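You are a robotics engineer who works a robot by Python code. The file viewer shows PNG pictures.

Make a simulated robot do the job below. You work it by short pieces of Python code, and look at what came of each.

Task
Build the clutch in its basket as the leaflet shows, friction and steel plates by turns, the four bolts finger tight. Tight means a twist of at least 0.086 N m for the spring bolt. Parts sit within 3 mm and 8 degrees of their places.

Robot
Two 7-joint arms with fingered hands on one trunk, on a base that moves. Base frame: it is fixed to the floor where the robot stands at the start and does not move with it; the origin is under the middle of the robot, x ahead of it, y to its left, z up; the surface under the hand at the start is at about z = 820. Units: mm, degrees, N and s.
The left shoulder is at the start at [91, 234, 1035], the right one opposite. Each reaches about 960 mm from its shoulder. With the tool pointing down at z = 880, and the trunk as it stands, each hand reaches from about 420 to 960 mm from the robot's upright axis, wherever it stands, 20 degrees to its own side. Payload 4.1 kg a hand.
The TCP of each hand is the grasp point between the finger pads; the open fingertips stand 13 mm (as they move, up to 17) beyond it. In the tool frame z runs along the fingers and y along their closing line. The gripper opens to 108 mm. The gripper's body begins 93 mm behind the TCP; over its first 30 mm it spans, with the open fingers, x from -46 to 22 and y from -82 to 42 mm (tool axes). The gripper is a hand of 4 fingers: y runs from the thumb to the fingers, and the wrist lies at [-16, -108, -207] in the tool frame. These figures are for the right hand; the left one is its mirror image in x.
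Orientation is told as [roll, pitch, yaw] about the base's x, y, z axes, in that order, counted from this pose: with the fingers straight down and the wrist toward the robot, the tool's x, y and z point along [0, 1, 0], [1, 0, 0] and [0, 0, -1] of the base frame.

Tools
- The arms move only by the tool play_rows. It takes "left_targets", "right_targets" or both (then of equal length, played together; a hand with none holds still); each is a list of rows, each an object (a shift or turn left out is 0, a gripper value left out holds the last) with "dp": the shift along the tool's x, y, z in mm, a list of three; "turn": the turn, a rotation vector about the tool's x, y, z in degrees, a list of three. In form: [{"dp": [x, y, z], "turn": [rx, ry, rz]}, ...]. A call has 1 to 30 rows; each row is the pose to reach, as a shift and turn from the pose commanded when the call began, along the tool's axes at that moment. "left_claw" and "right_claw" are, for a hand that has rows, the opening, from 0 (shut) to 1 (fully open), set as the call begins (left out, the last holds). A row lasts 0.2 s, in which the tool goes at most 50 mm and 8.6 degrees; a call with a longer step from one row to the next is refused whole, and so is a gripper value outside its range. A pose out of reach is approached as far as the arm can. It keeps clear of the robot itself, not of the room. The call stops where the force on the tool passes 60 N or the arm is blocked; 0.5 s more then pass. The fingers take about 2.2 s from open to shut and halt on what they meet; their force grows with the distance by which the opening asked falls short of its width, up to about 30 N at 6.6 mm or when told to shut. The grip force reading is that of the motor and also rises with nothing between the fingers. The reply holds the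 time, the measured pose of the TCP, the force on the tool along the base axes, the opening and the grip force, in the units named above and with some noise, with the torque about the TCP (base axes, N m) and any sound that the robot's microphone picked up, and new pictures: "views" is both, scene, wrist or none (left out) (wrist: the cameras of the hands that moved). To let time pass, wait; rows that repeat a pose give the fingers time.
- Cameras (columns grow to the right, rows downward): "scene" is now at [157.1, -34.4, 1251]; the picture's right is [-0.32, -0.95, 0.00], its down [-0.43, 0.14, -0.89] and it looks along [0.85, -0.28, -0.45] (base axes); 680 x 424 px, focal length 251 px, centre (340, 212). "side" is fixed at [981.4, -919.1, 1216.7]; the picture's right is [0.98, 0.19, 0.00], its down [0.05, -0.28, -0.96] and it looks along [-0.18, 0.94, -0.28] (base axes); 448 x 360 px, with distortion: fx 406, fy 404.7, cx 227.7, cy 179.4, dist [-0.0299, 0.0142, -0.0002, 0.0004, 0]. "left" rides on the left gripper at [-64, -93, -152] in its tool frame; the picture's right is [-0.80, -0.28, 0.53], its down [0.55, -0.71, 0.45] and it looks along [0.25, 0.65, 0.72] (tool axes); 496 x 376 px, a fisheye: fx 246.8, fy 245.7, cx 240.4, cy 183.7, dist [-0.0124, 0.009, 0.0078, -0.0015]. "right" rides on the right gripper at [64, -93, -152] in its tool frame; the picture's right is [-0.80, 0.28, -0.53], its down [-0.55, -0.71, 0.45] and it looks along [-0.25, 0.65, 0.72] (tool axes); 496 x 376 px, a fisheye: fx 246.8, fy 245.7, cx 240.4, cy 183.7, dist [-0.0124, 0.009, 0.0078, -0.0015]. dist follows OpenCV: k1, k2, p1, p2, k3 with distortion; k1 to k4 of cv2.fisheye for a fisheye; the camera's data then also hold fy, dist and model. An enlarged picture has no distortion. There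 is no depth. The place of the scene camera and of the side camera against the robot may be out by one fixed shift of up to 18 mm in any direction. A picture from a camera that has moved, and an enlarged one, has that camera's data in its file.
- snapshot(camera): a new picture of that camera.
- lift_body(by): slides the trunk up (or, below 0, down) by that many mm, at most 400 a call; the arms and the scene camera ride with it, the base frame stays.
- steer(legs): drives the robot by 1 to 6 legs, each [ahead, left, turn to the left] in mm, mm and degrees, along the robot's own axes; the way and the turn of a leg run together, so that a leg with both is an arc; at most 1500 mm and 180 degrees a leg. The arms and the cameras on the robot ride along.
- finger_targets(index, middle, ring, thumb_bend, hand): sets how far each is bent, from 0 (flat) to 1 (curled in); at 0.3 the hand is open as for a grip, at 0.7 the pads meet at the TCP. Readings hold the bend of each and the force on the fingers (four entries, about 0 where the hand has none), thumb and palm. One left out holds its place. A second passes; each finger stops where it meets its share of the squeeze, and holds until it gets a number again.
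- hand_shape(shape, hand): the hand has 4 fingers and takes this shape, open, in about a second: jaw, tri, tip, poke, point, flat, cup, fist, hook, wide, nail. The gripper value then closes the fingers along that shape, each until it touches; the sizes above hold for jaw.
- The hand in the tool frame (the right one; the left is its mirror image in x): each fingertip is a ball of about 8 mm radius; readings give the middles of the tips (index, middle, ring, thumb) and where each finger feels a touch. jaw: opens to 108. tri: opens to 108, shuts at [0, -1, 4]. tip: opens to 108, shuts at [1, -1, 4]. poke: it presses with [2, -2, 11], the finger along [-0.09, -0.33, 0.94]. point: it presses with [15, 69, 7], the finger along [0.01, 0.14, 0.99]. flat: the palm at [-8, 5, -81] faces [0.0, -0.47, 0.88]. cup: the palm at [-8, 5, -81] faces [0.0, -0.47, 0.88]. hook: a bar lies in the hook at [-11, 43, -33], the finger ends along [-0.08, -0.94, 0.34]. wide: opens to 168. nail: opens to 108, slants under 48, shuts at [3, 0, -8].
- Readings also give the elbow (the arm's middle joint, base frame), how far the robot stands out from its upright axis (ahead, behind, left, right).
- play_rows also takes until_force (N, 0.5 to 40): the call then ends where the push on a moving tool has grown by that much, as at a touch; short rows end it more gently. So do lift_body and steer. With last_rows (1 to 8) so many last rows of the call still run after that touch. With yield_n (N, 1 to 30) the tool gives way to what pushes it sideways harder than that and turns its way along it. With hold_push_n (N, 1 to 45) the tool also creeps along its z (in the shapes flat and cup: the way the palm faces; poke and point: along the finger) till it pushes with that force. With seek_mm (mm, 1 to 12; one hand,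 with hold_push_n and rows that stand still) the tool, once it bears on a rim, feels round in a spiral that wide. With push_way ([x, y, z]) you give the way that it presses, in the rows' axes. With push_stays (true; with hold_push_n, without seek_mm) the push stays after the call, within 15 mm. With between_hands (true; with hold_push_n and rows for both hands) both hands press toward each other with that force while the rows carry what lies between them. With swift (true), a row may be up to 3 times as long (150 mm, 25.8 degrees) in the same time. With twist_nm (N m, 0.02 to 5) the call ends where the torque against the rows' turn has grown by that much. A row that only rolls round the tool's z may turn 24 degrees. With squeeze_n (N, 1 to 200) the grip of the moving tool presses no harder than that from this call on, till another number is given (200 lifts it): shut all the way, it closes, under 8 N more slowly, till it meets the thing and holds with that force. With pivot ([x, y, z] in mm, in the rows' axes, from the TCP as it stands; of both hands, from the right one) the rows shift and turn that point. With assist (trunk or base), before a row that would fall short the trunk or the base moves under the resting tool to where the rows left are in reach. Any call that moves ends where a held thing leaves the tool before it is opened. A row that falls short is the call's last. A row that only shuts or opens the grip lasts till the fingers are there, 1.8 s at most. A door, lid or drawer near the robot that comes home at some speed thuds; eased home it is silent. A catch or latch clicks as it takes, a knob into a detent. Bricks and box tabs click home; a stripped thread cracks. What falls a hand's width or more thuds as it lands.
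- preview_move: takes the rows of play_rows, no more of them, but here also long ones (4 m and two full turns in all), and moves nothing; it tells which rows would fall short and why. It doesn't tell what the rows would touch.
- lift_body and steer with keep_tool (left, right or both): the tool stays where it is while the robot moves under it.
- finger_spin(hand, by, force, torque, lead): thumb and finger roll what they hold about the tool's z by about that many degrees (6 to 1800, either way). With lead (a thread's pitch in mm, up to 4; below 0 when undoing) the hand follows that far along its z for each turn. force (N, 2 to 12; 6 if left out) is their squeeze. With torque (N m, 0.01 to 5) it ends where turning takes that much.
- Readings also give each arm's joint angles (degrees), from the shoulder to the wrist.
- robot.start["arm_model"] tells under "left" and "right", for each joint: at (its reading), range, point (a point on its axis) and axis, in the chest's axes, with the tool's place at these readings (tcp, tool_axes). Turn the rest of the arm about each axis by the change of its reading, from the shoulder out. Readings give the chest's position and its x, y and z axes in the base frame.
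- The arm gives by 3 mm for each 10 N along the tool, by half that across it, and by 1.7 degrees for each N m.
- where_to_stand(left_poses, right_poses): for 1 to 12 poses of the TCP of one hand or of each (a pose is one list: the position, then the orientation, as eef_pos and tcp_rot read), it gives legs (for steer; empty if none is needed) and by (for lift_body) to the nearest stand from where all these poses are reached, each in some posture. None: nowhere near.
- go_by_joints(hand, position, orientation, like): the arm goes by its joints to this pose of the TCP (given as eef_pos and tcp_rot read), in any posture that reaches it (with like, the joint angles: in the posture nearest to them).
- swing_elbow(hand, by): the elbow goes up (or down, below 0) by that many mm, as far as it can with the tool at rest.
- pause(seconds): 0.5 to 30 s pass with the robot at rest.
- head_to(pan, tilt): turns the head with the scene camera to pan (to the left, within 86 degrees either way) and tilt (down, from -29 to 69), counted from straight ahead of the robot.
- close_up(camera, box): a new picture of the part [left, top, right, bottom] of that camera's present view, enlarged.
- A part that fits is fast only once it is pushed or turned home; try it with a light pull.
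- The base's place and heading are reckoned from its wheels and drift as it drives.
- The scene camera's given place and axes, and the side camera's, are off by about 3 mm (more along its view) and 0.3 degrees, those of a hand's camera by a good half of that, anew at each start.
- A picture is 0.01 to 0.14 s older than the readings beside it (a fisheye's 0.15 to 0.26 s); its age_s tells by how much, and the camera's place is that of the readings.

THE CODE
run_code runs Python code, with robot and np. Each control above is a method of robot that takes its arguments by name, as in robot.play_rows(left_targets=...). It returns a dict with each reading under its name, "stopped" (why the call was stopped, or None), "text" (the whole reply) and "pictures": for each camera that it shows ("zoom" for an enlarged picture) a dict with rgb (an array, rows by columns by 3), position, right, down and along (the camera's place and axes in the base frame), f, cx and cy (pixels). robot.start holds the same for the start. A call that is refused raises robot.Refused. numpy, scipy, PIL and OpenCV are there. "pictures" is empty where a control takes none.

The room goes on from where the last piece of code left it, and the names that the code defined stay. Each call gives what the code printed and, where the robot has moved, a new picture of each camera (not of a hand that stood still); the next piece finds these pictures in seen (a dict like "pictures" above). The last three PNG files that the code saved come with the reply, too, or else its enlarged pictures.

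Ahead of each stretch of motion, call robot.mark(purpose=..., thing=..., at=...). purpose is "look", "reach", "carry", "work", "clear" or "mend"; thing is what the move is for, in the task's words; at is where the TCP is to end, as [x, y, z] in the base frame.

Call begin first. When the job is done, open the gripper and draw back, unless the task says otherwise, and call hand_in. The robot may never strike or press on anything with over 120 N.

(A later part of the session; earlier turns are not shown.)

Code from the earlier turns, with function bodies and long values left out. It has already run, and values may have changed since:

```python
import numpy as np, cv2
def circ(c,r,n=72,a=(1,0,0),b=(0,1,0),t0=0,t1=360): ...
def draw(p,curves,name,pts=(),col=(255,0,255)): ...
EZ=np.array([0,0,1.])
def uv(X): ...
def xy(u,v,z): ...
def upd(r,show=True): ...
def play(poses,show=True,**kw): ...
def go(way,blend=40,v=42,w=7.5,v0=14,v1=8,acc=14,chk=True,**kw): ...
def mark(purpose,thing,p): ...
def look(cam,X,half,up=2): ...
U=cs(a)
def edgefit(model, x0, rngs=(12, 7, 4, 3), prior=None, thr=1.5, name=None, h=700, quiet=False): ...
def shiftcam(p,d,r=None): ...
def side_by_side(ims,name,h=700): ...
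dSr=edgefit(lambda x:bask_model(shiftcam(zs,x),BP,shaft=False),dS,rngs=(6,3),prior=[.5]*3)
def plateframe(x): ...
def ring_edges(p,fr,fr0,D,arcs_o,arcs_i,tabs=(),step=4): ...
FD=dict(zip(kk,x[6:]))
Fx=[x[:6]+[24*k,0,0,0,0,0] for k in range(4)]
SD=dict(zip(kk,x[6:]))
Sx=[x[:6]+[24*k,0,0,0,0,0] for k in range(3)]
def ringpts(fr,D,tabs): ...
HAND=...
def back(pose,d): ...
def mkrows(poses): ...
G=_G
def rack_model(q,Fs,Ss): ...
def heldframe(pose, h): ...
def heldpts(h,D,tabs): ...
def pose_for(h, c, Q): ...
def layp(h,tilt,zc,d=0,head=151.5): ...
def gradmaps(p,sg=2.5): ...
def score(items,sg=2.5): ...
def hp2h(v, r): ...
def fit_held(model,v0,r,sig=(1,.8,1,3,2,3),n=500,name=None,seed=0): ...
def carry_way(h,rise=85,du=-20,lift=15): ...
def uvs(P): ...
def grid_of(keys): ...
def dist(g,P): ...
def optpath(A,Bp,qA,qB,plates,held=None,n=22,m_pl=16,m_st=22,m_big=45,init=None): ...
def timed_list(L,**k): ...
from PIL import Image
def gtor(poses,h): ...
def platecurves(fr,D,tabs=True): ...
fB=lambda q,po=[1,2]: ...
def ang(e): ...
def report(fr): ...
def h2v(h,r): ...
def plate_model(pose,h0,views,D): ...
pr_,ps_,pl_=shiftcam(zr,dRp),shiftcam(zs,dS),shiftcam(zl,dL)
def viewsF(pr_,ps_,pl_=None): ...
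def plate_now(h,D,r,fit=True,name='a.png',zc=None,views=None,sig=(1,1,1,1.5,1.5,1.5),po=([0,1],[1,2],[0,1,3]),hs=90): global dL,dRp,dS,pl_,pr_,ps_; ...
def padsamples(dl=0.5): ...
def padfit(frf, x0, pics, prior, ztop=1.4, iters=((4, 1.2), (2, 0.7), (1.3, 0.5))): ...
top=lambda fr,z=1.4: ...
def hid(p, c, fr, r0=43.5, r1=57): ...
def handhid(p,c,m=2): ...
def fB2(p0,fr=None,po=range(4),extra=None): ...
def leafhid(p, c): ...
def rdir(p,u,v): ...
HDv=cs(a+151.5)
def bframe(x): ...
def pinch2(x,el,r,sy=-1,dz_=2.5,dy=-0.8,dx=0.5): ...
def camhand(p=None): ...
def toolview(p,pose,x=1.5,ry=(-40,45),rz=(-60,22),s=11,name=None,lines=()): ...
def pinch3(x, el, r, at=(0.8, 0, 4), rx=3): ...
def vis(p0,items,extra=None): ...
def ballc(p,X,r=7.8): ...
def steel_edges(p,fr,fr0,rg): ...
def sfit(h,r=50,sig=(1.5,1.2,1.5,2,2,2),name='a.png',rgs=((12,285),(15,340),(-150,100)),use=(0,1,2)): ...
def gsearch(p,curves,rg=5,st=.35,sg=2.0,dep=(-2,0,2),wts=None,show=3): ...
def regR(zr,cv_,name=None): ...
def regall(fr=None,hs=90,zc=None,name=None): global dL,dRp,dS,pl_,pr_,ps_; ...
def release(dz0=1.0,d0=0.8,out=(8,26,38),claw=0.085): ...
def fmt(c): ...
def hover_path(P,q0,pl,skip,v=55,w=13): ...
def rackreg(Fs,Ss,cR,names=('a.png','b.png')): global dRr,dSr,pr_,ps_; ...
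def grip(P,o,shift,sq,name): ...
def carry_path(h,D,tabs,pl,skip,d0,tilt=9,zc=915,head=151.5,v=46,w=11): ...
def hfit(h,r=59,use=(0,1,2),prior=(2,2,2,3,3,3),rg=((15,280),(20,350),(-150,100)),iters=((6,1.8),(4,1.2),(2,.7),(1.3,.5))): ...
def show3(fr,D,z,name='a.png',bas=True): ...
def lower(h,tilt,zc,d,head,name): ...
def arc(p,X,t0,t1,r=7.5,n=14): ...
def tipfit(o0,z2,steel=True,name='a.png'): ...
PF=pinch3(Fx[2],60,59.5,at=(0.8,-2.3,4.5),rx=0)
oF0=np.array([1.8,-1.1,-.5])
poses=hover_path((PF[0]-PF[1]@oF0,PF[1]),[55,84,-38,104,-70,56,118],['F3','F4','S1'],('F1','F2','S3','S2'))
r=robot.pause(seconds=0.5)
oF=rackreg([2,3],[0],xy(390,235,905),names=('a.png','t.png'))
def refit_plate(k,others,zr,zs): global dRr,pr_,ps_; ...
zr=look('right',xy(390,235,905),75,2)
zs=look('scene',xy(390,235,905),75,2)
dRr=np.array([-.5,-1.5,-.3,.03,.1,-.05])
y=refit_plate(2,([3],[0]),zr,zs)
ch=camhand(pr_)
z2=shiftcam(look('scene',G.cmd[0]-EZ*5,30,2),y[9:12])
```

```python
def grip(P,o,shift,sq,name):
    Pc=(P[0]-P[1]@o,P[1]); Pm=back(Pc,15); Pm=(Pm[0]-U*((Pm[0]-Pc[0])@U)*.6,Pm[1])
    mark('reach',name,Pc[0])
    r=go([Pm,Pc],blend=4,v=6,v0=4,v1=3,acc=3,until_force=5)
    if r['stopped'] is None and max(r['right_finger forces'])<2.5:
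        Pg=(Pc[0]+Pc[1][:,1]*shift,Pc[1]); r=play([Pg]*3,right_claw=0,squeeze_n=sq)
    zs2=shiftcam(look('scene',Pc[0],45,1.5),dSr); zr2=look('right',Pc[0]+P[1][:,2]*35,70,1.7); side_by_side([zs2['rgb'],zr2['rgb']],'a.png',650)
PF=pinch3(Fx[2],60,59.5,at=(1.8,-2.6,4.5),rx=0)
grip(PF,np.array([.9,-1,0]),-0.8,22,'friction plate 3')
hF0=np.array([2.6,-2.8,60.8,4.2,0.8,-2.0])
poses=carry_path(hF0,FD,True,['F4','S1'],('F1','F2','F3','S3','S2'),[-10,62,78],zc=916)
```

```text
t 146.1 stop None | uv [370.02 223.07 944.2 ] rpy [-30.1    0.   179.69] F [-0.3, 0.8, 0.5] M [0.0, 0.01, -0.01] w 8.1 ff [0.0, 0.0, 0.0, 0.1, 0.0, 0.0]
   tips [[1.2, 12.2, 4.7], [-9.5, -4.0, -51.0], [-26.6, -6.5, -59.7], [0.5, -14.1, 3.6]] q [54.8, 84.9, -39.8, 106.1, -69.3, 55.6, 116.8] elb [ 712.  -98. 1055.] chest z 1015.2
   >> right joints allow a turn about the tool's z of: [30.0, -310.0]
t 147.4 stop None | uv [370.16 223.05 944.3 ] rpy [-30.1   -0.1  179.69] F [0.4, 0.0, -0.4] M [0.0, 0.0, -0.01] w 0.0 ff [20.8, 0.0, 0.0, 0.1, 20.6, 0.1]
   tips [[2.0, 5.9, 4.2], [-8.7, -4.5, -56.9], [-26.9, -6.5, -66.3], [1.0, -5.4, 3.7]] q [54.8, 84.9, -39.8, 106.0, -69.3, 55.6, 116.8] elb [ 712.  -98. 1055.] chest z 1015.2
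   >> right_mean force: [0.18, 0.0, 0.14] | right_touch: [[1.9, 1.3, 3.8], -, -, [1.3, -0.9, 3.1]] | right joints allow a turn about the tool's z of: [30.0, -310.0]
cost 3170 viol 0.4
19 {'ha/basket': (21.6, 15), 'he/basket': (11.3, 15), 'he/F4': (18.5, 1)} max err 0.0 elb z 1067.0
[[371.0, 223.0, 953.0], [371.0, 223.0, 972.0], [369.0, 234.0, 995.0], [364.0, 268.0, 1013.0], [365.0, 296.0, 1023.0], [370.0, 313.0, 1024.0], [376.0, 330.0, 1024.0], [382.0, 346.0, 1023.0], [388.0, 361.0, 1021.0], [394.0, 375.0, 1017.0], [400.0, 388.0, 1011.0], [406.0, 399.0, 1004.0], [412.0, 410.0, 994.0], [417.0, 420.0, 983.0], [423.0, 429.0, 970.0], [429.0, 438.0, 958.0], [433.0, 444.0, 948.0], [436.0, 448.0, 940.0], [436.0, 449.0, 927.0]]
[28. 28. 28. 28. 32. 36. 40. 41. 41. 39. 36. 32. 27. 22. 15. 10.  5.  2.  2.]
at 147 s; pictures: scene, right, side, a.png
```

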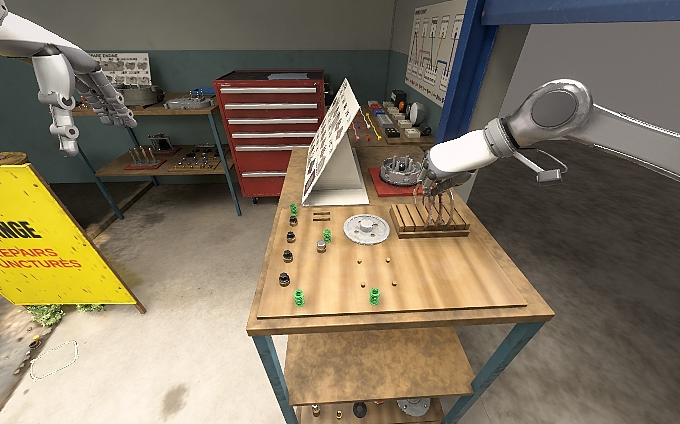

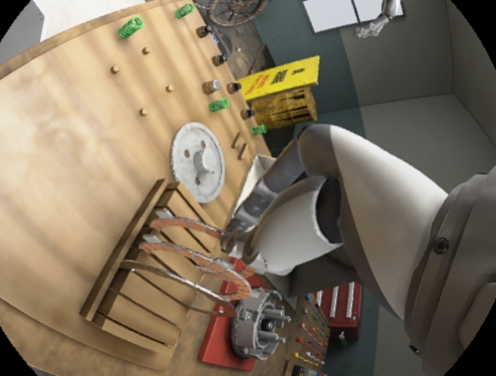

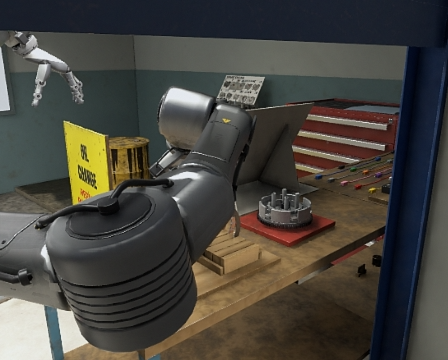

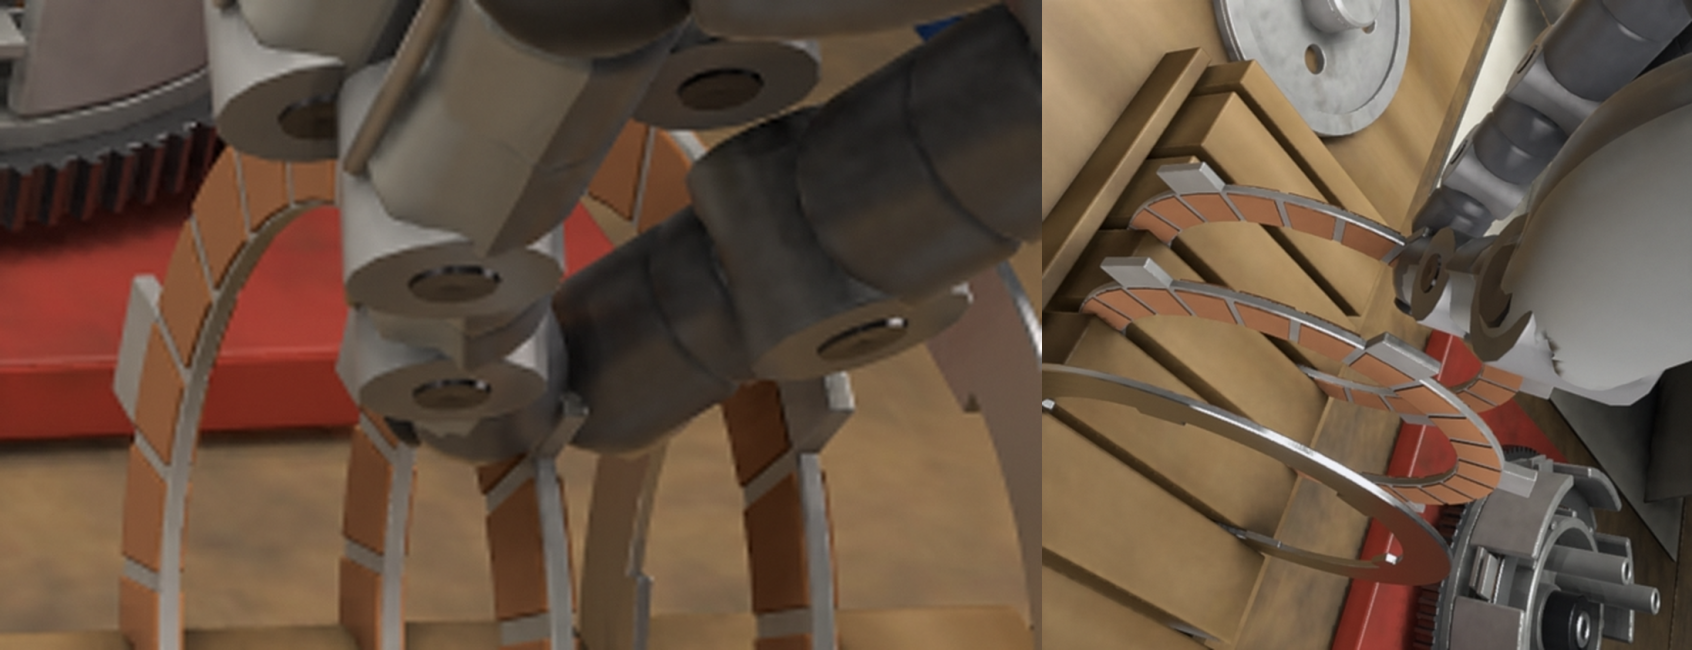

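```python
mark('carry','friction plate 3',poses[-1][0])
r=play(poses,swift=True)
r=robot.pause(seconds=0.5); upd(r)
regall(heldframe(G.cmd,hF0),zc=898,hs=100)
h1=hfit(hF0); print(h1); show3(heldframe(G.cmd,h1),FD,1.5)
```

```text
t 151.7 stop None | uv [436.92 448.37 926.7 ] rpy [ -9.    76.5  -36.91] F [-0.5, 0.4, -0.1] M [-0.03, -0.02, 0.0] w 0.0 ff [20.0, 0.0, 0.1, 0.0, 19.8, 0.0]
   tips [[2.0, 5.9, 4.2], [-8.7, -2.0, -62.9], [-27.3, -4.8, -70.8], [1.0, -5.4, 3.7]] q [65.2, 58.4, -38.7, 43.2, -74.5, 82.8, -61.6] elb [603.  31. 999.] chest z 1016.7
   >> right_touch: [[1.4, 1.3, 3.5], -, -, [2.0, -1.6, 2.5]] | right joints allow a turn about the tool's z of: [20.0, -110.0]
t 152.2 stop None | uv [436.98 448.29 926.6 ] rpy [ -9.1   76.5  -37.21] F [-0.4, -0.2, 0.4] M [-0.02, 0.05, 0.02] w 0.0 ff [20.0, 0.0, 0.0, 0.1, 19.8, 0.0]
   tips [[2.0, 5.9, 4.2], [-8.7, -2.0, -62.9], [-27.3, -4.8, -70.8], [1.0, -5.4, 3.7]] q [65.2, 58.4, -38.7, 43.3, -74.5, 82.7, -61.4] elb [603.  31. 999.] chest z 1016.7
   >> right_mean force: [-0.14, 0.31, -0.19] | right_touch: [[1.1, 1.1, 3.7], -, -, [2.4, -1.5, 3.6]]
gsearch [ 0.82  2.35 -2.55  2.  ] next [ 0.8  3.4 -2.9  0. ]
fit [-0.29 -1.33 -3.86 -0.07  0.2   0.  ] med 0.62 n 193
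dS [ 0.34 -0.06 -0.53] dL [ 0.57  1.44 -2.85] camhand-cmd [ 1.89  3.83 -0.59]
padfit [ 1.65  1.47  2.19  3.46  1.39 -1.76] 269.4
centre: far 0.11 side -0.40 z 915.26 | e1 az 330.90 | tilt far-down 9.70 side-down -0.22
[ 3.03 -2.12 61.07  3.46  1.39 -1.76]
at 152 s; pictures: scene, right, side, a.png
```

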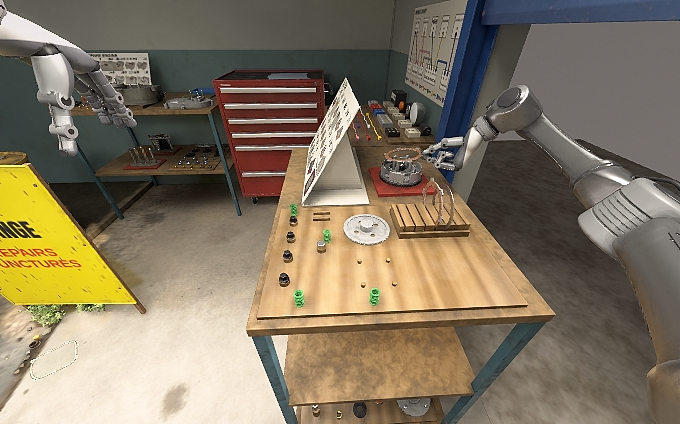

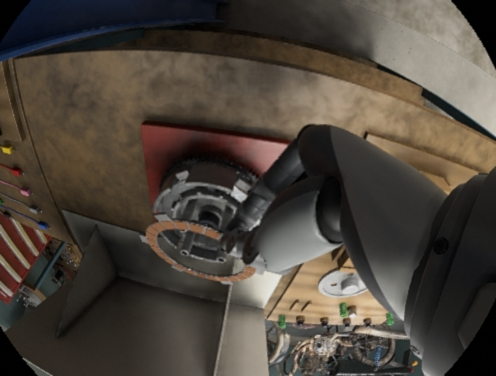

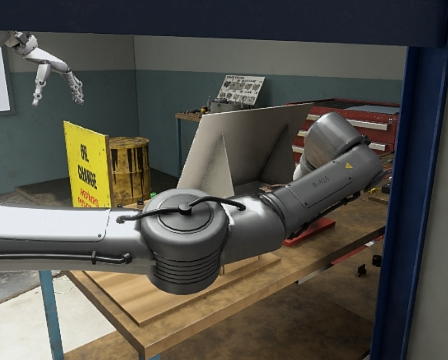

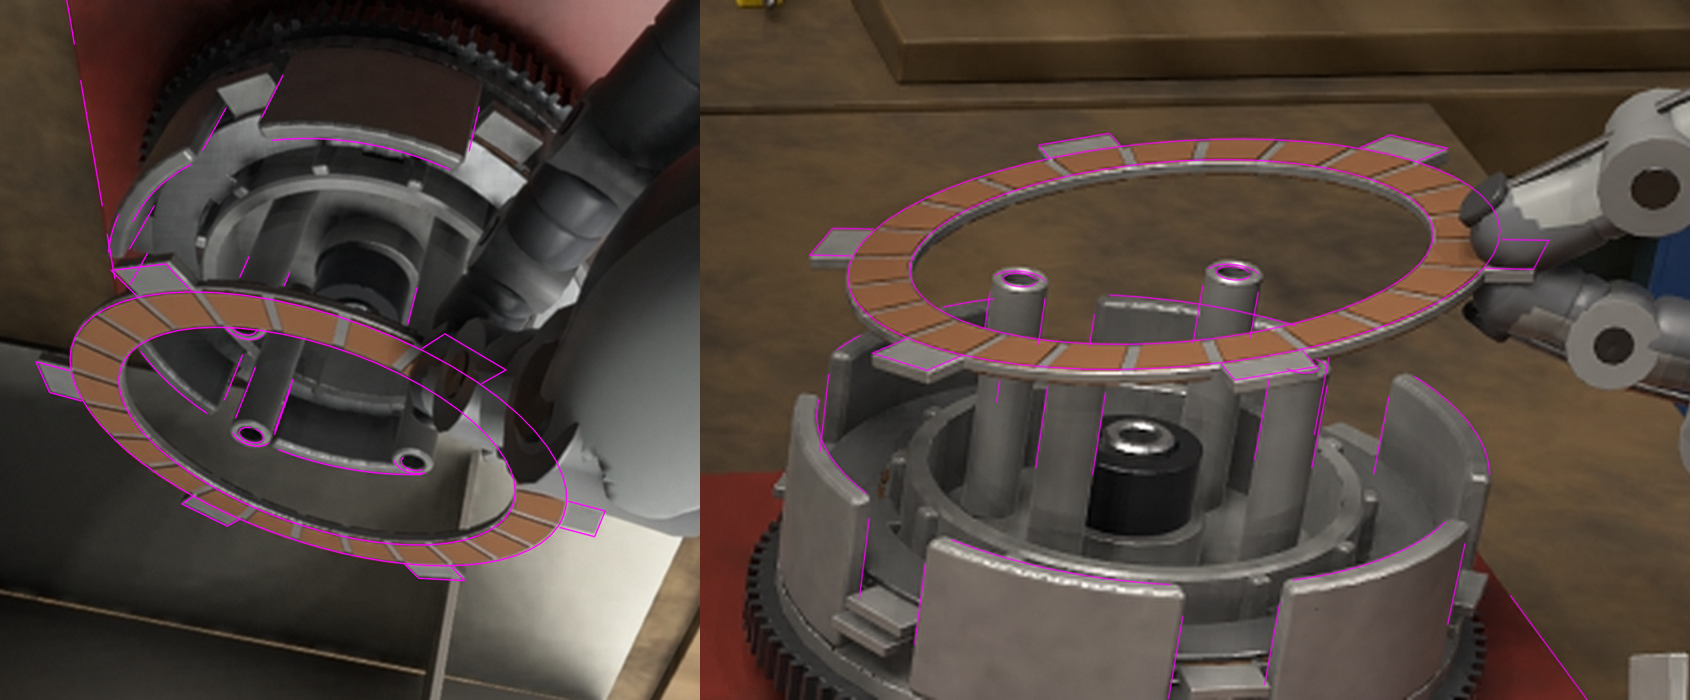

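```python
lower(h1,9,877.5,-0.3,150.8,'friction plate 3')
h2=hfit(h1,rg=((15,280),(-80,200),(-150,100)),iters=((3,1),(2,.7),(1.3,.5))); show3(heldframe(G.cmd,h2),FD,1.5)
```

```text
t 154.3 stop None | uv [437.71 446.33 888.1 ] rpy [ -8.8   77.1  -36.81] F [-0.6, -0.3, -0.2] M [0.02, 0.02, 0.04] w 0.0 ff [20.1, 0.0, 0.1, 0.0, 19.8, 0.1]
   tips [[2.0, 5.9, 4.2], [-8.7, -2.0, -62.9], [-27.3, -4.8, -70.8], [1.0, -5.4, 3.7]] q [61.0, 57.7, -38.2, 44.7, -73.9, 79.3, -63.2] elb [605.  22. 977.] chest z 1016.7
   >> right_touch: [[1.9, 1.3, 3.9], -, -, [2.7, -0.3, 3.2]] | right joints allow a turn about the tool's z of: [20.0, -100.0]
t 154.8 stop None | uv [437.71 446.33 888.3 ] rpy [ -8.8   77.1  -36.81] F [-0.5, 0.0, 0.1] M [-0.02, 0.03, 0.0] w 0.0 ff [20.1, 0.0, 0.0, 0.0, 19.8, 0.0]
   tips [[2.0, 5.9, 4.2], [-8.7, -2.0, -62.9], [-27.3, -4.8, -70.8], [1.0, -5.4, 3.7]] q [61.0, 57.7, -38.2, 44.7, -74.0, 79.3, -63.2] elb [605.  22. 977.] chest z 1016.7
   >> right_mean force: [0.49, 0.16, -0.06] | right_touch: [[2.6, 1.2, 4.6], -, -, [1.9, -0.3, 2.7]]
gsearch [ 0.87  0.95 -0.8   2.  ] next [ 0.81  2.   -1.15  0.  ]
fit [-0.46  0.19 -2.34 -0.1   0.26 -0.  ] med 0.5 n 279
dS [ 0.17  0.02 -0.55] dL [ 0.76  1.44 -2.97] camhand-cmd [ 2.14  3.36 -0.34]
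padfit [ 1.08  2.23  2.16  3.28  1.28 -1.86] 199.8
centre: far -0.53 side 0.71 z 876.60 | e1 az 330.92 | tilt far-down 9.14 side-down -0.01
at 155 s; pictures: scene, right, side, a.png
```

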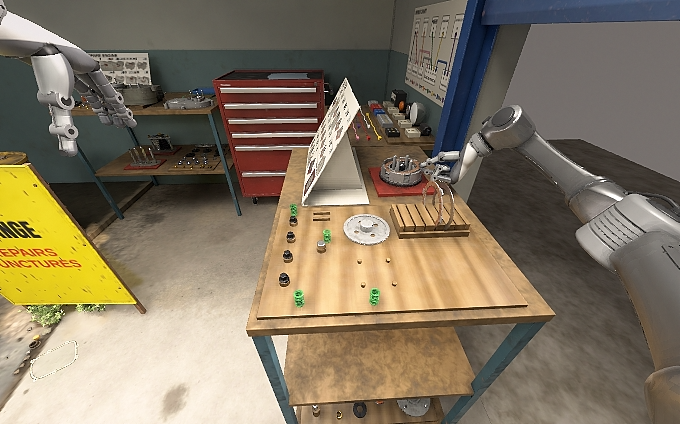

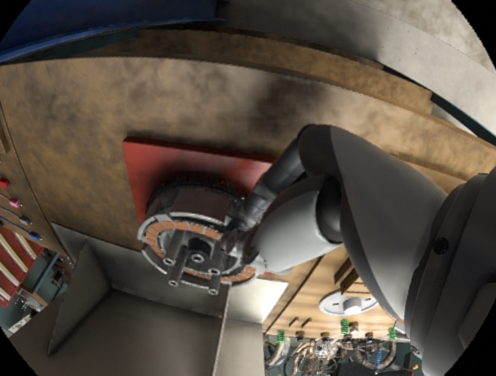

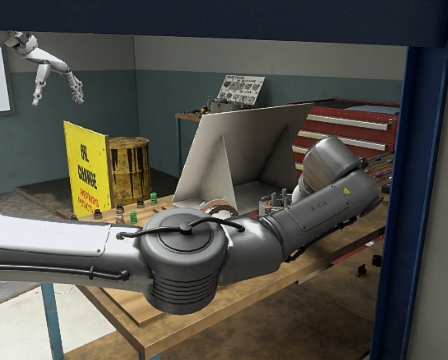

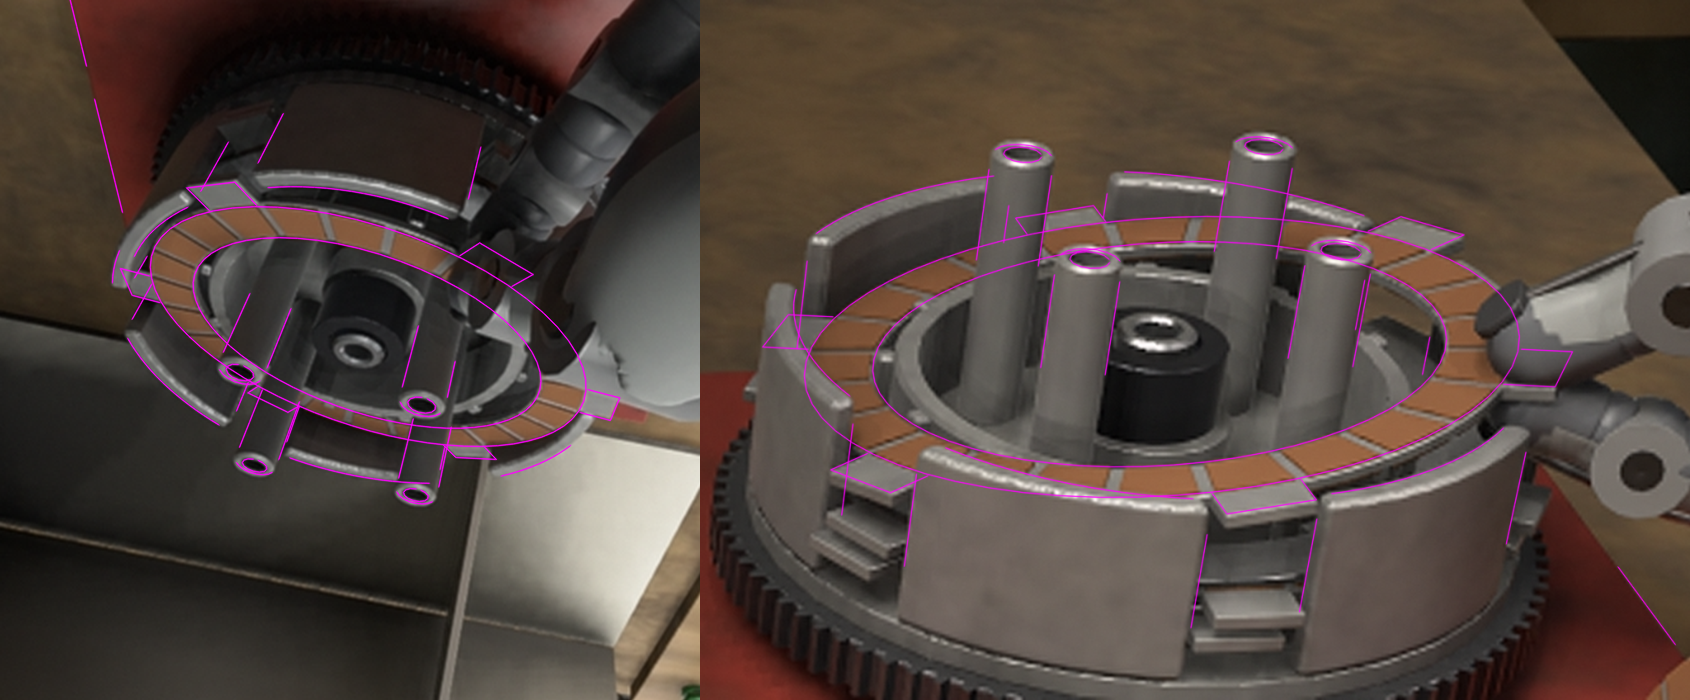

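```python
mark('clear','friction plate 3',G.cmd[0]-HDv*38)
release(dz0=1.2,d0=0.0)
regall(None,zc=870)
x=padfit(bframe,[0,0,867.8,331.5,0,0],[(pr_,(-10,290)),(ps_,(-70,270)),(pl_,(-150,100))],np.array([2,2,2,3,2,2.]),iters=((6,1.8),(4,1.2),(2,.7),(1.3,.5)))
show3(bframe(x),FD,1.5,bas=False); F3in=x
zs=shiftcam(look('scene',xy(405,232,905),60,2),dSr); draw(zs,[c for _,c in rack_model(zs,[3],[0])],'b.png')
```

```text
t 156.3 stop None | uv [470.62 430.56 892.  ] rpy [ -8.7   77.1  -36.81] F [-0.2, -0.2, 0.6] M [-0.02, 0.02, 0.03] w 7.8 ff [0.0, 0.1, 0.1, 0.0, 0.0, 0.0]
   tips [[0.9, 11.6, 5.2], [-8.5, -3.9, -57.1], [-28.0, -7.7, -62.6], [0.1, -13.4, 3.1]] q [58.6, 61.3, -36.8, 46.5, -72.3, 80.8, -64.6] elb [629.   6. 977.] chest z 1016.7
   >> right joints allow a turn about the tool's z of: [30.0, -100.0]
t 156.8 stop None | uv [471.78 430.18 892.4 ] rpy [ -8.7   77.1  -36.81] F [0.8, 0.2, 0.0] M [0.01, -0.01, -0.02] w 8.8 ff [0.1, 0.0, 0.0, 0.0, 0.0, 0.0]
   tips [[0.9, 11.6, 5.2], [-8.7, -4.5, -51.8], [-27.3, -8.5, -60.1], [0.1, -13.4, 3.1]] q [58.4, 61.4, -36.8, 46.7, -72.2, 80.8, -64.6] elb [627.   7. 977.] chest z 1016.7
   >> right_mean force: [-0.32, 0.13, -0.02]
gsearch [ 0.84  0.95 -1.85  0.  ] next [ 0.83  0.25 -0.8   2.  ]
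fit [ 0.65 -0.26 -1.52 -0.13  0.17  0.02] med 0.54 n 321
dS [ 0.13  0.04 -0.44] dL [ 0.82  1.49 -3.01] camhand-cmd [1.93 3.56 0.06]
padfit [ -0.69  -0.06 867.68 331.66   0.12  -0.09] 162.8
at 157 s; pictures: scene, right, side, a.png, b.png
```

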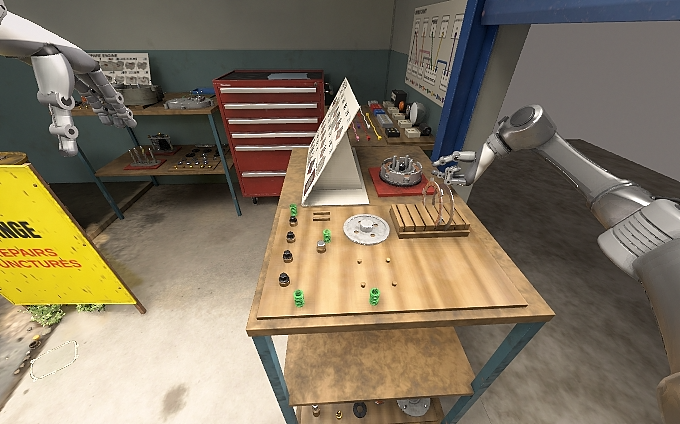

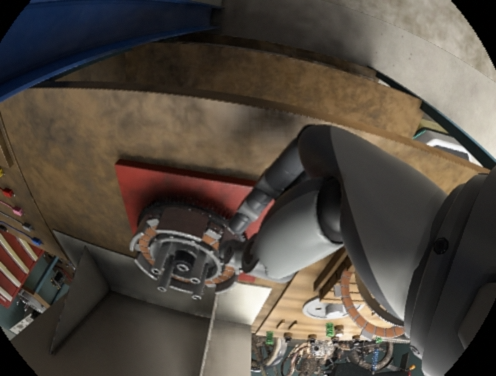

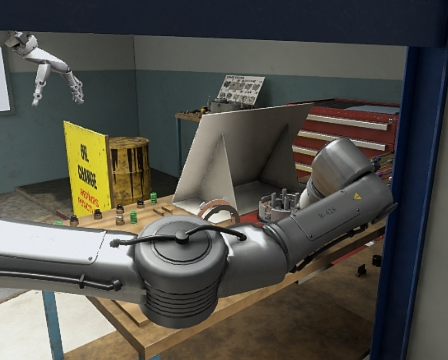

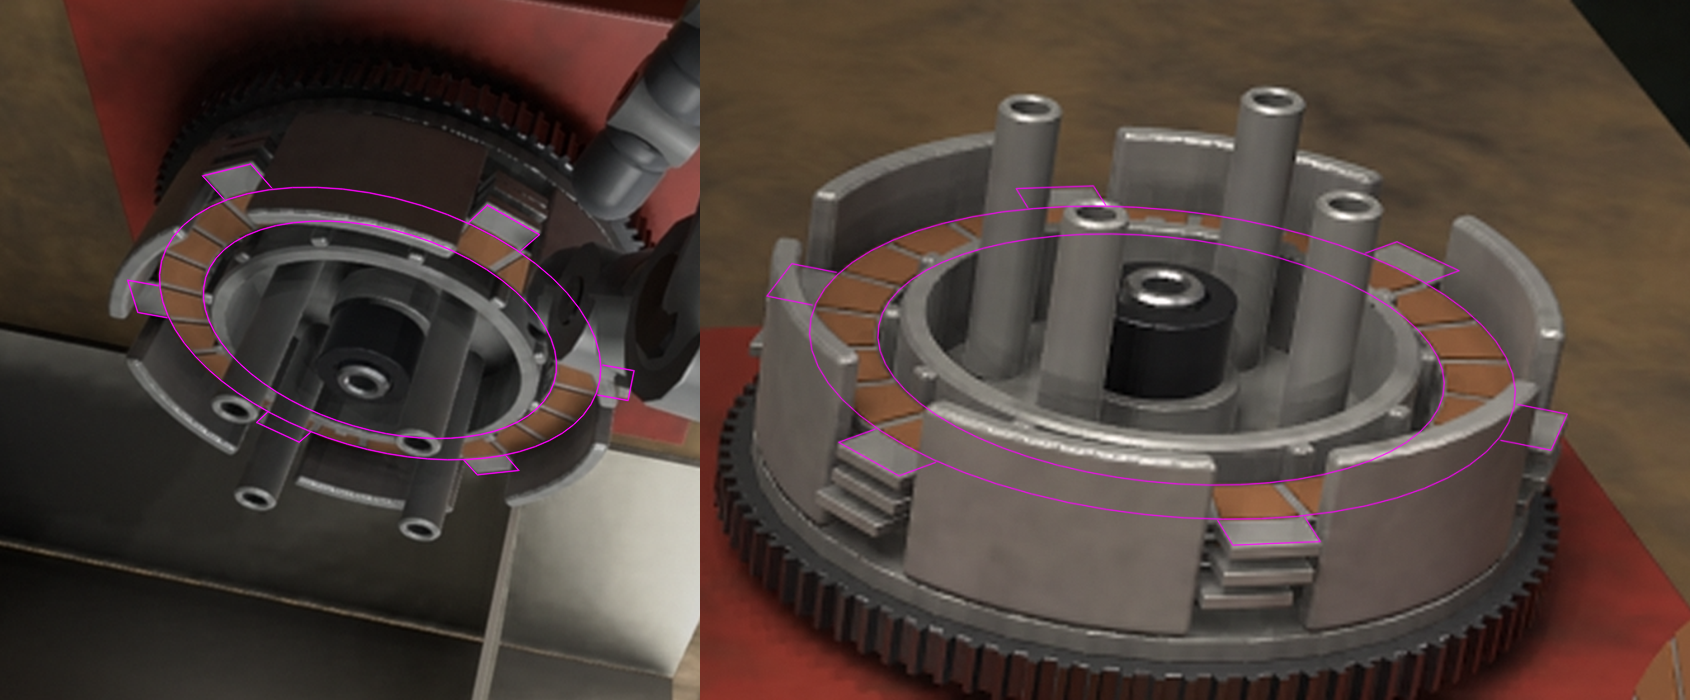

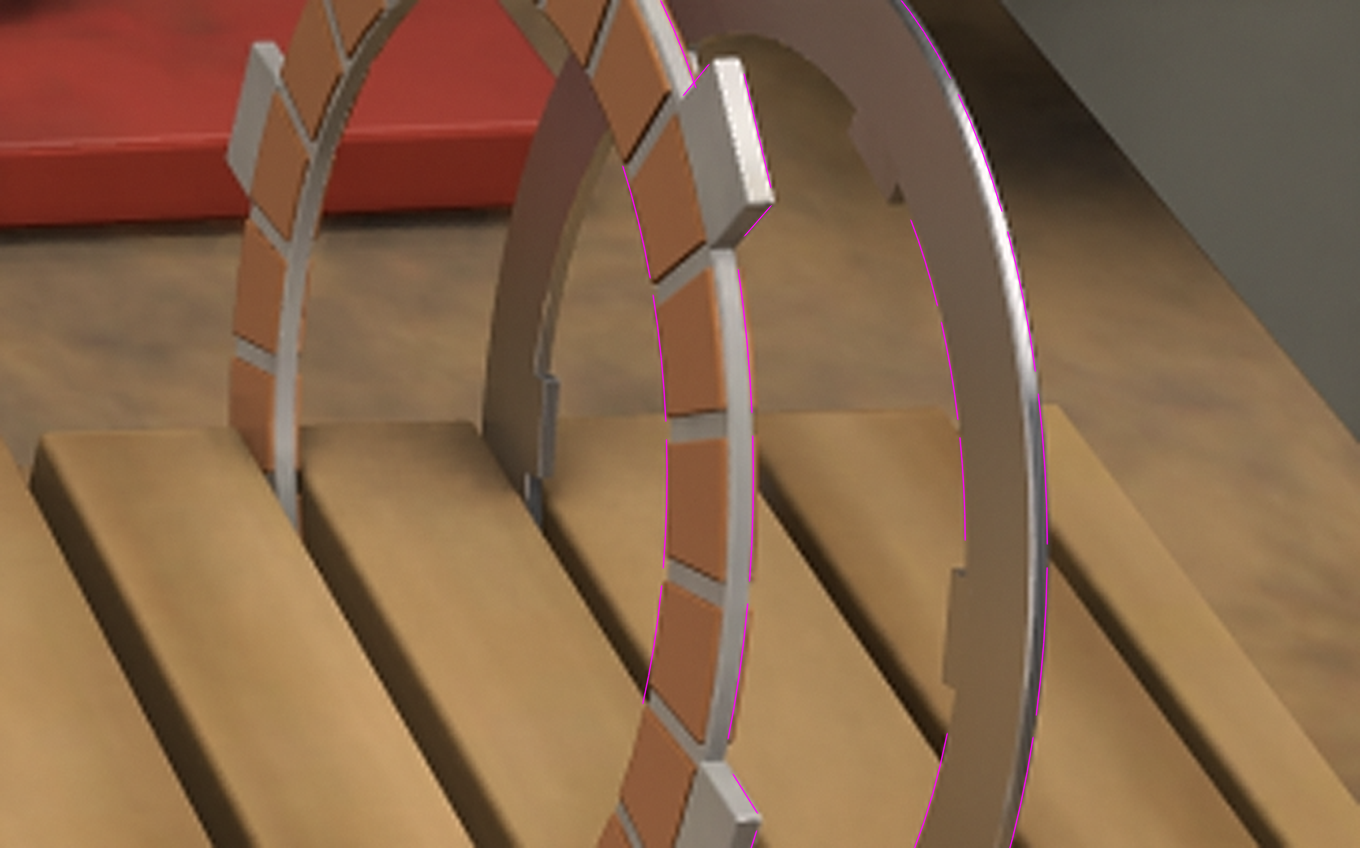

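```python
fr4=plateframe(Fx[3]); P4=ringpts(fr4,FD,True); P4=np.vstack([P4+U*1.4,P4])
c,e1,e2,n=fr4; t=np.radians(60); e=np.cos(t)*e1+np.sin(t)*e2; g=-np.sin(t)*e1+np.cos(t)*e2
P4=np.vstack([P4]+[c+e*r_+g*s_+U*1.3 for r_ in np.arange(55,63.4,.8) for s_ in np.linspace(-6.75,6.75,12)]+[circ(c+U*1.5,r_,400,e1,e2,0,120) for r_ in (55.5,53,50,47)])
def segd(P,A_,B_):
    d=B_-A_; t=np.clip((P-A_)@d/(d@d),0,1); return np.linalg.norm(P-A_-t[:,None]*d,axis=1)
for el,r_,rx,ay in ((52.5,52.5,3,0.2),(52.5,52.5,6,1.2),(52.5,53,7,1.2),(51.5,52.5,6,1.2),(53.5,52.5,6,1.2)):
    P=pinch3(Sx[0],el,r_,at=(0.8,ay,4),rx=rx); X=(P4-P[0])@P[1]
    d1=(segd(X,np.array([.9,11.4,4]),np.array([3,19.3,-12]))-7.8).min()
    Y=X-np.array([3,19.3,-12]); d2=np.hypot(np.maximum(np.abs(Y[:,0])-9,0),np.maximum(np.hypot(Y[:,1],Y[:,2])-8.3,0)).min()
    d3=(np.linalg.norm(X-np.array([.9,17.5,9]),axis=1)-4).min(); d4=min((np.linalg.norm(X-h_[:3],axis=1)-h_[3]).min() for h_ in HAND[22:])
    print(el,r_,rx,ay,'phalanx %.1f DIP %.1f nail %.1f others %.1f'%(d1,d2,d3,d4), 'g', round(11.4-7.6-ay-.75,1))
```

```text
52.5 52.5 3 0.2 phalanx 1.9 DIP 2.7 nail 0.3 others 21.0 g 2.9
52.5 52.5 6 1.2 phalanx 3.2 DIP 3.4 nail 1.1 others 21.9 g 1.9
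52.5 53 7 1.2 phalanx 3.5 DIP 4.0 nail 1.0 others 22.8 g 1.9
51.5 52.5 6 1.2 phalanx 3.3 DIP 4.4 nail 1.1 others 22.1 g 1.9
53.5 52.5 6 1.2 phalanx 3.2 DIP 2.5 nail 1.2 others 21.8 g 1.9
at 157 s; pictures: none, as the robot has not moved
```

```python
PS=pinch3(Sx[0],52.5,52.5,at=(1.3,0.9,4),rx=5.5); oS0=np.array([.7,-2.2,0])
poses=hover_path((PS[0]-PS[1]@oS0,PS[1]),[32,96,-28,109,-54,45,96],['F4','S1'],('F1','F2','F3','S3','S2'))
mark('reach','steel plate 3',PS[0])
r=play(poses,swift=True)
r=robot.pause(seconds=0.5); upd(r)
oS=rackreg([3],[0],xy(412,232,900),names=('a.png','t.png'))
z2=shiftcam(look('scene',G.cmd[0]-EZ*5,30,2),dSr); o2=tipfit(oS0,z2,steel=True,name='b.png')
```

```text
cost 3198 viol 0.1
14 {'ha/F4': (14.5, 13), 'ha/S1': (14.2, 13)} end q [ 35.  97. -31. 110. -50.  42.  91.] max err 0.0 elb z 1093.0
[[471.0, 428.0, 914.0], [465.0, 413.0, 928.0], [458.0, 392.0, 943.0], [450.0, 370.0, 957.0], [444.0, 349.0, 968.0], [438.0, 327.0, 977.0], [433.0, 306.0, 982.0], [430.0, 285.0, 984.0], [427.0, 263.0, 982.0], [425.0, 241.0, 979.0], [424.0, 220.0, 973.0], [424.0, 200.0, 968.0], [423.0, 189.0, 961.0], [422.0, 197.0, 949.0]]
t 160.2 stop None | uv [420.37 198.28 947.8 ] rpy [-37.6   -4.4  183.69] F [0.6, -0.4, 0.4] M [-0.02, 0.01, 0.0] w 8.9 ff [0.1, 0.1, 0.1, 0.0, 0.1, 0.1]
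   tips [[0.9, 11.6, 5.2], [-9.5, -3.9, -51.5], [-27.3, -8.5, -60.1], [0.1, -13.4, 3.1]] q [32.0, 96.8, -28.4, 110.7, -50.4, 42.1, 91.7] elb [ 739. -182. 1082.] chest z 1023.0
   >> right joints allow a turn about the tool's z of: [40.0, -300.0]
t 160.7 stop None | uv [420.47 197.98 948.3 ] rpy [-37.5   -4.3  183.29] F [-0.3, -0.1, 0.1] M [0.03, 0.01, -0.04] w 8.9 ff [0.0, 0.2, 0.0, 0.1, 0.0, 0.0]
   tips [[0.9, 11.6, 5.2], [-9.5, -3.9, -51.5], [-27.3, -8.5, -60.1], [0.1, -13.4, 3.1]] q [32.2, 97.0, -28.6, 110.7, -50.5, 42.0, 92.2] elb [ 740. -182. 1083.] chest z 1023.0
   >> right_mean force: [0.41, -0.1, 0.33]
gsearch [ 0.88 -0.45 -2.55 -2.  ] next [ 0.86 -1.5  -2.2   2.  ]
fit [-2.22 -1.51 -0.04  0.01  0.2  -0.12] med 0.4 n 77
camhand - cmd [ 3.68  1.3  -0.5 ] offset [ 1.68  0.5  -1.5 ] dSr [-0.18 -0.24 -0.27]
fit [-1.06 -3.57  4.6 ] med 1.14 n 35
at 161 s; pictures: scene, right, side, a.png, t.png, b.png
```

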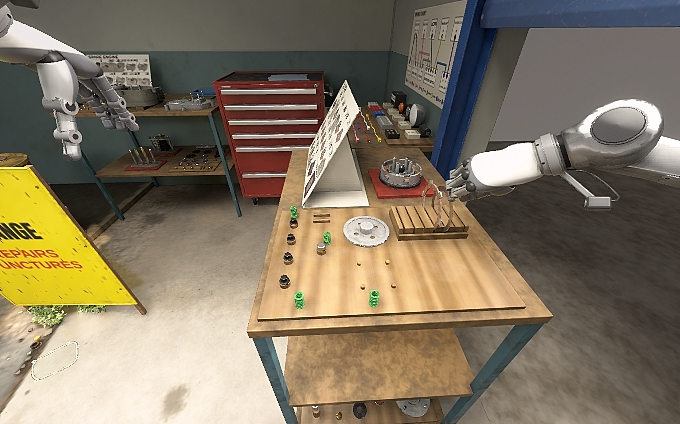

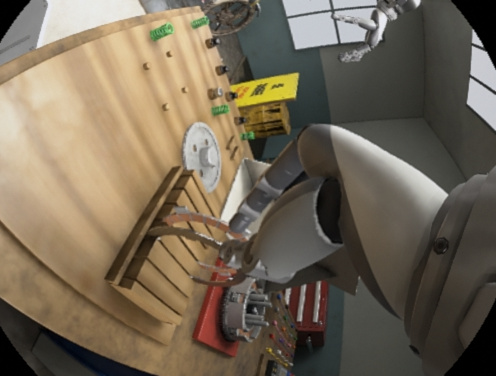

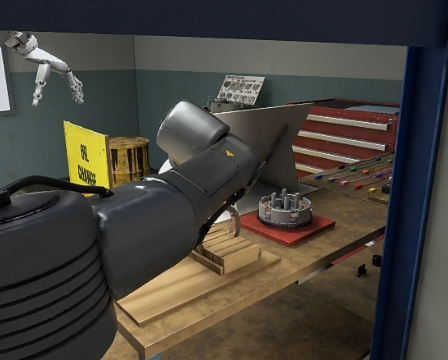

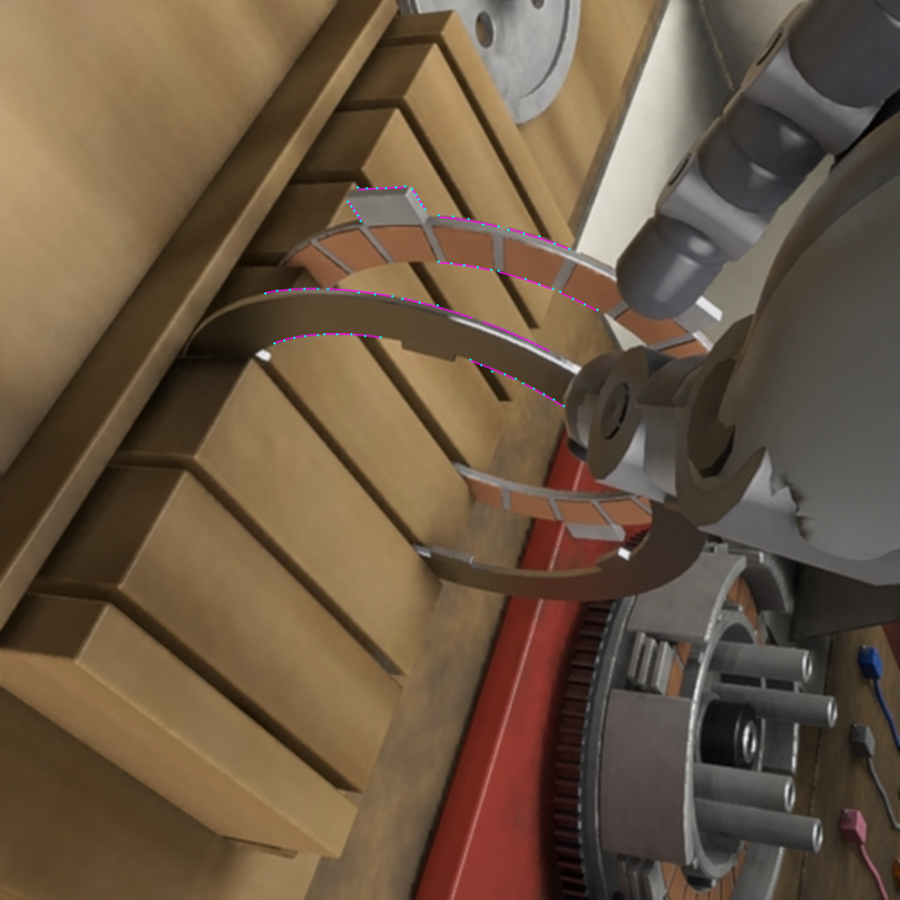

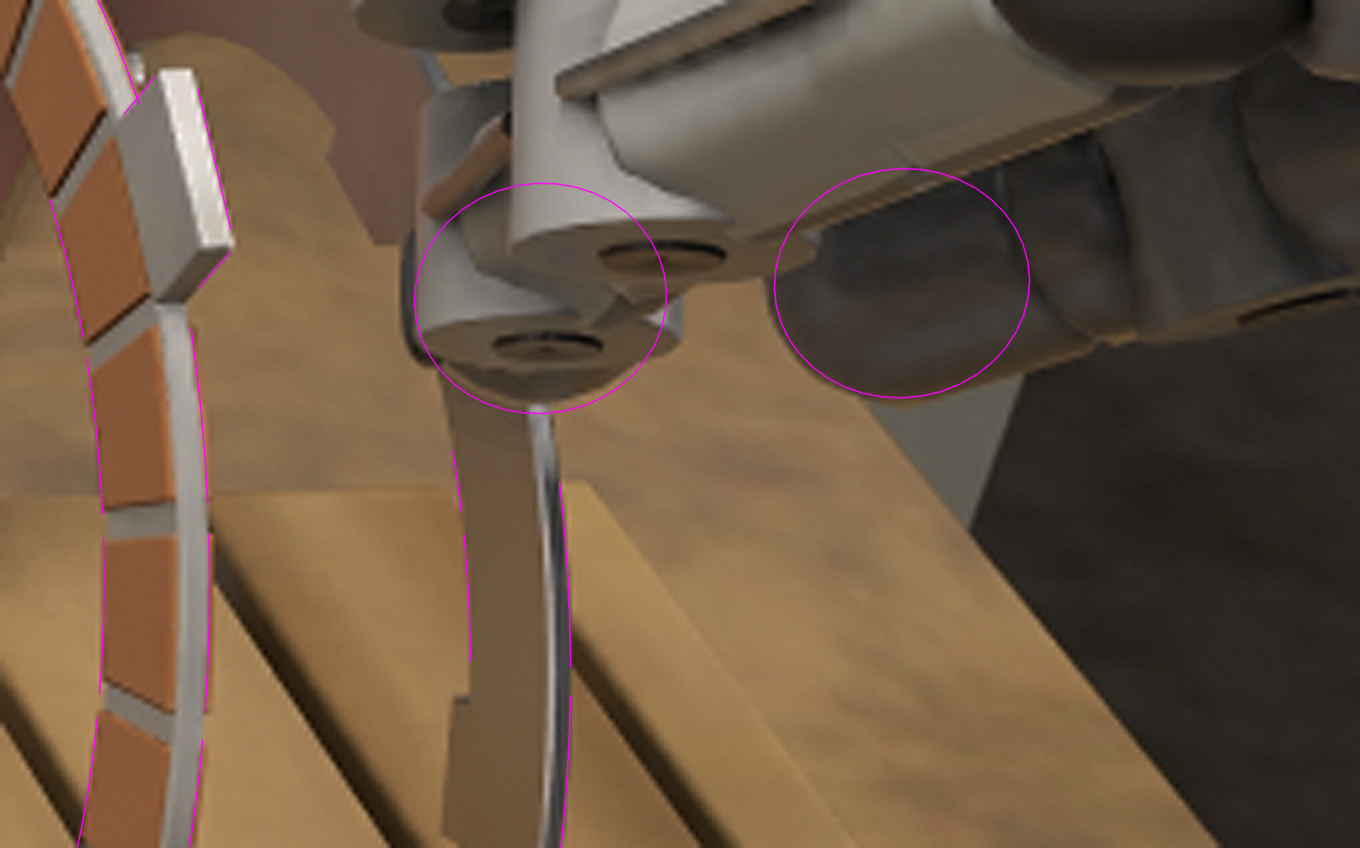

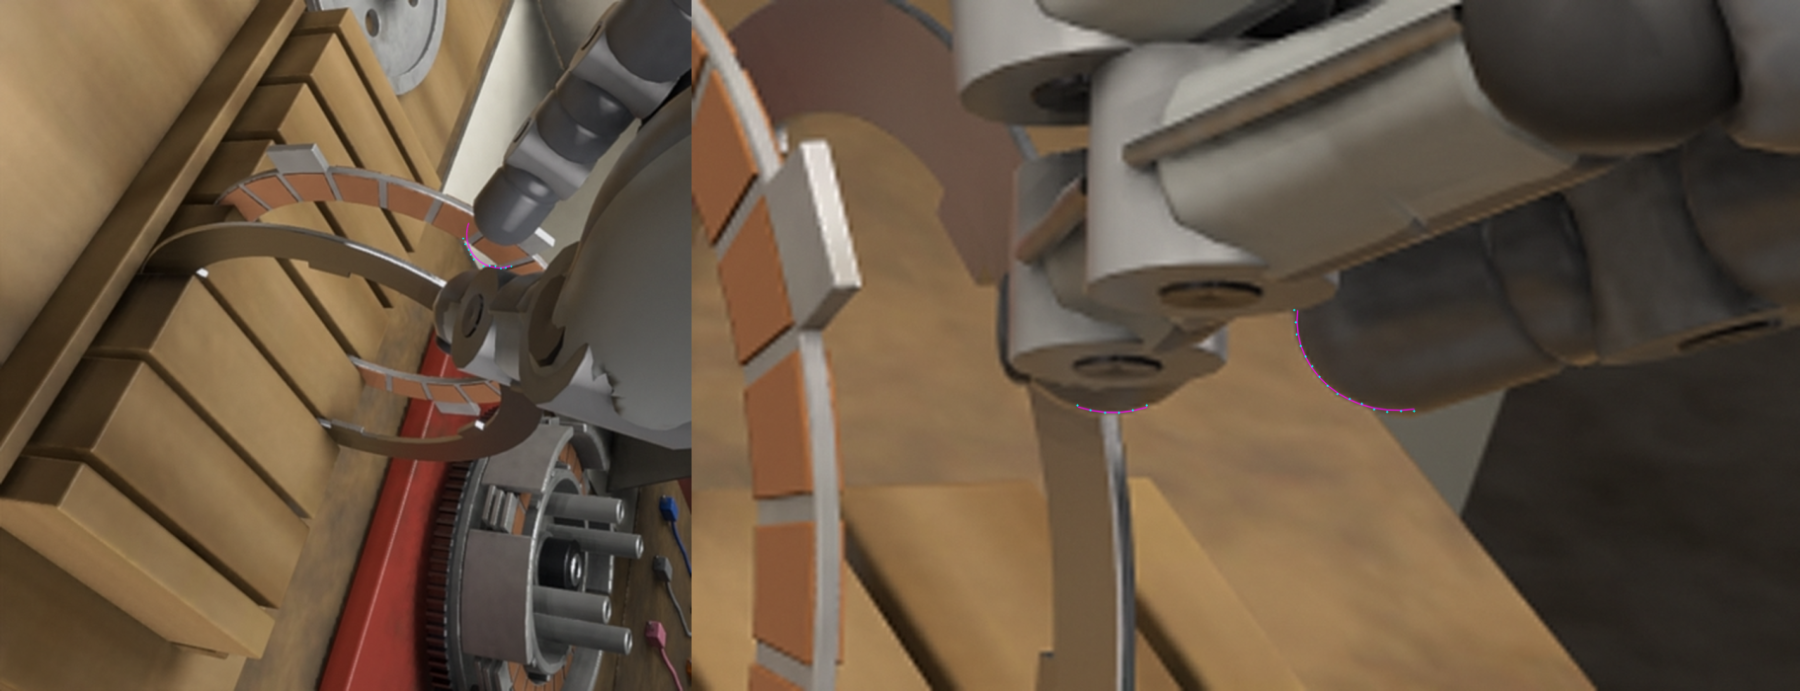

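```python
o2=tipfit([.9,.3,-.6],z2,steel=True,name='b.png'); print(uv(G.cmd[0]))
```

```text
fit [ 0.48 -0.44  0.12] med 1.05 n 39
[421.64 197.47 949.09]
at 161 s; pictures: b.png
```

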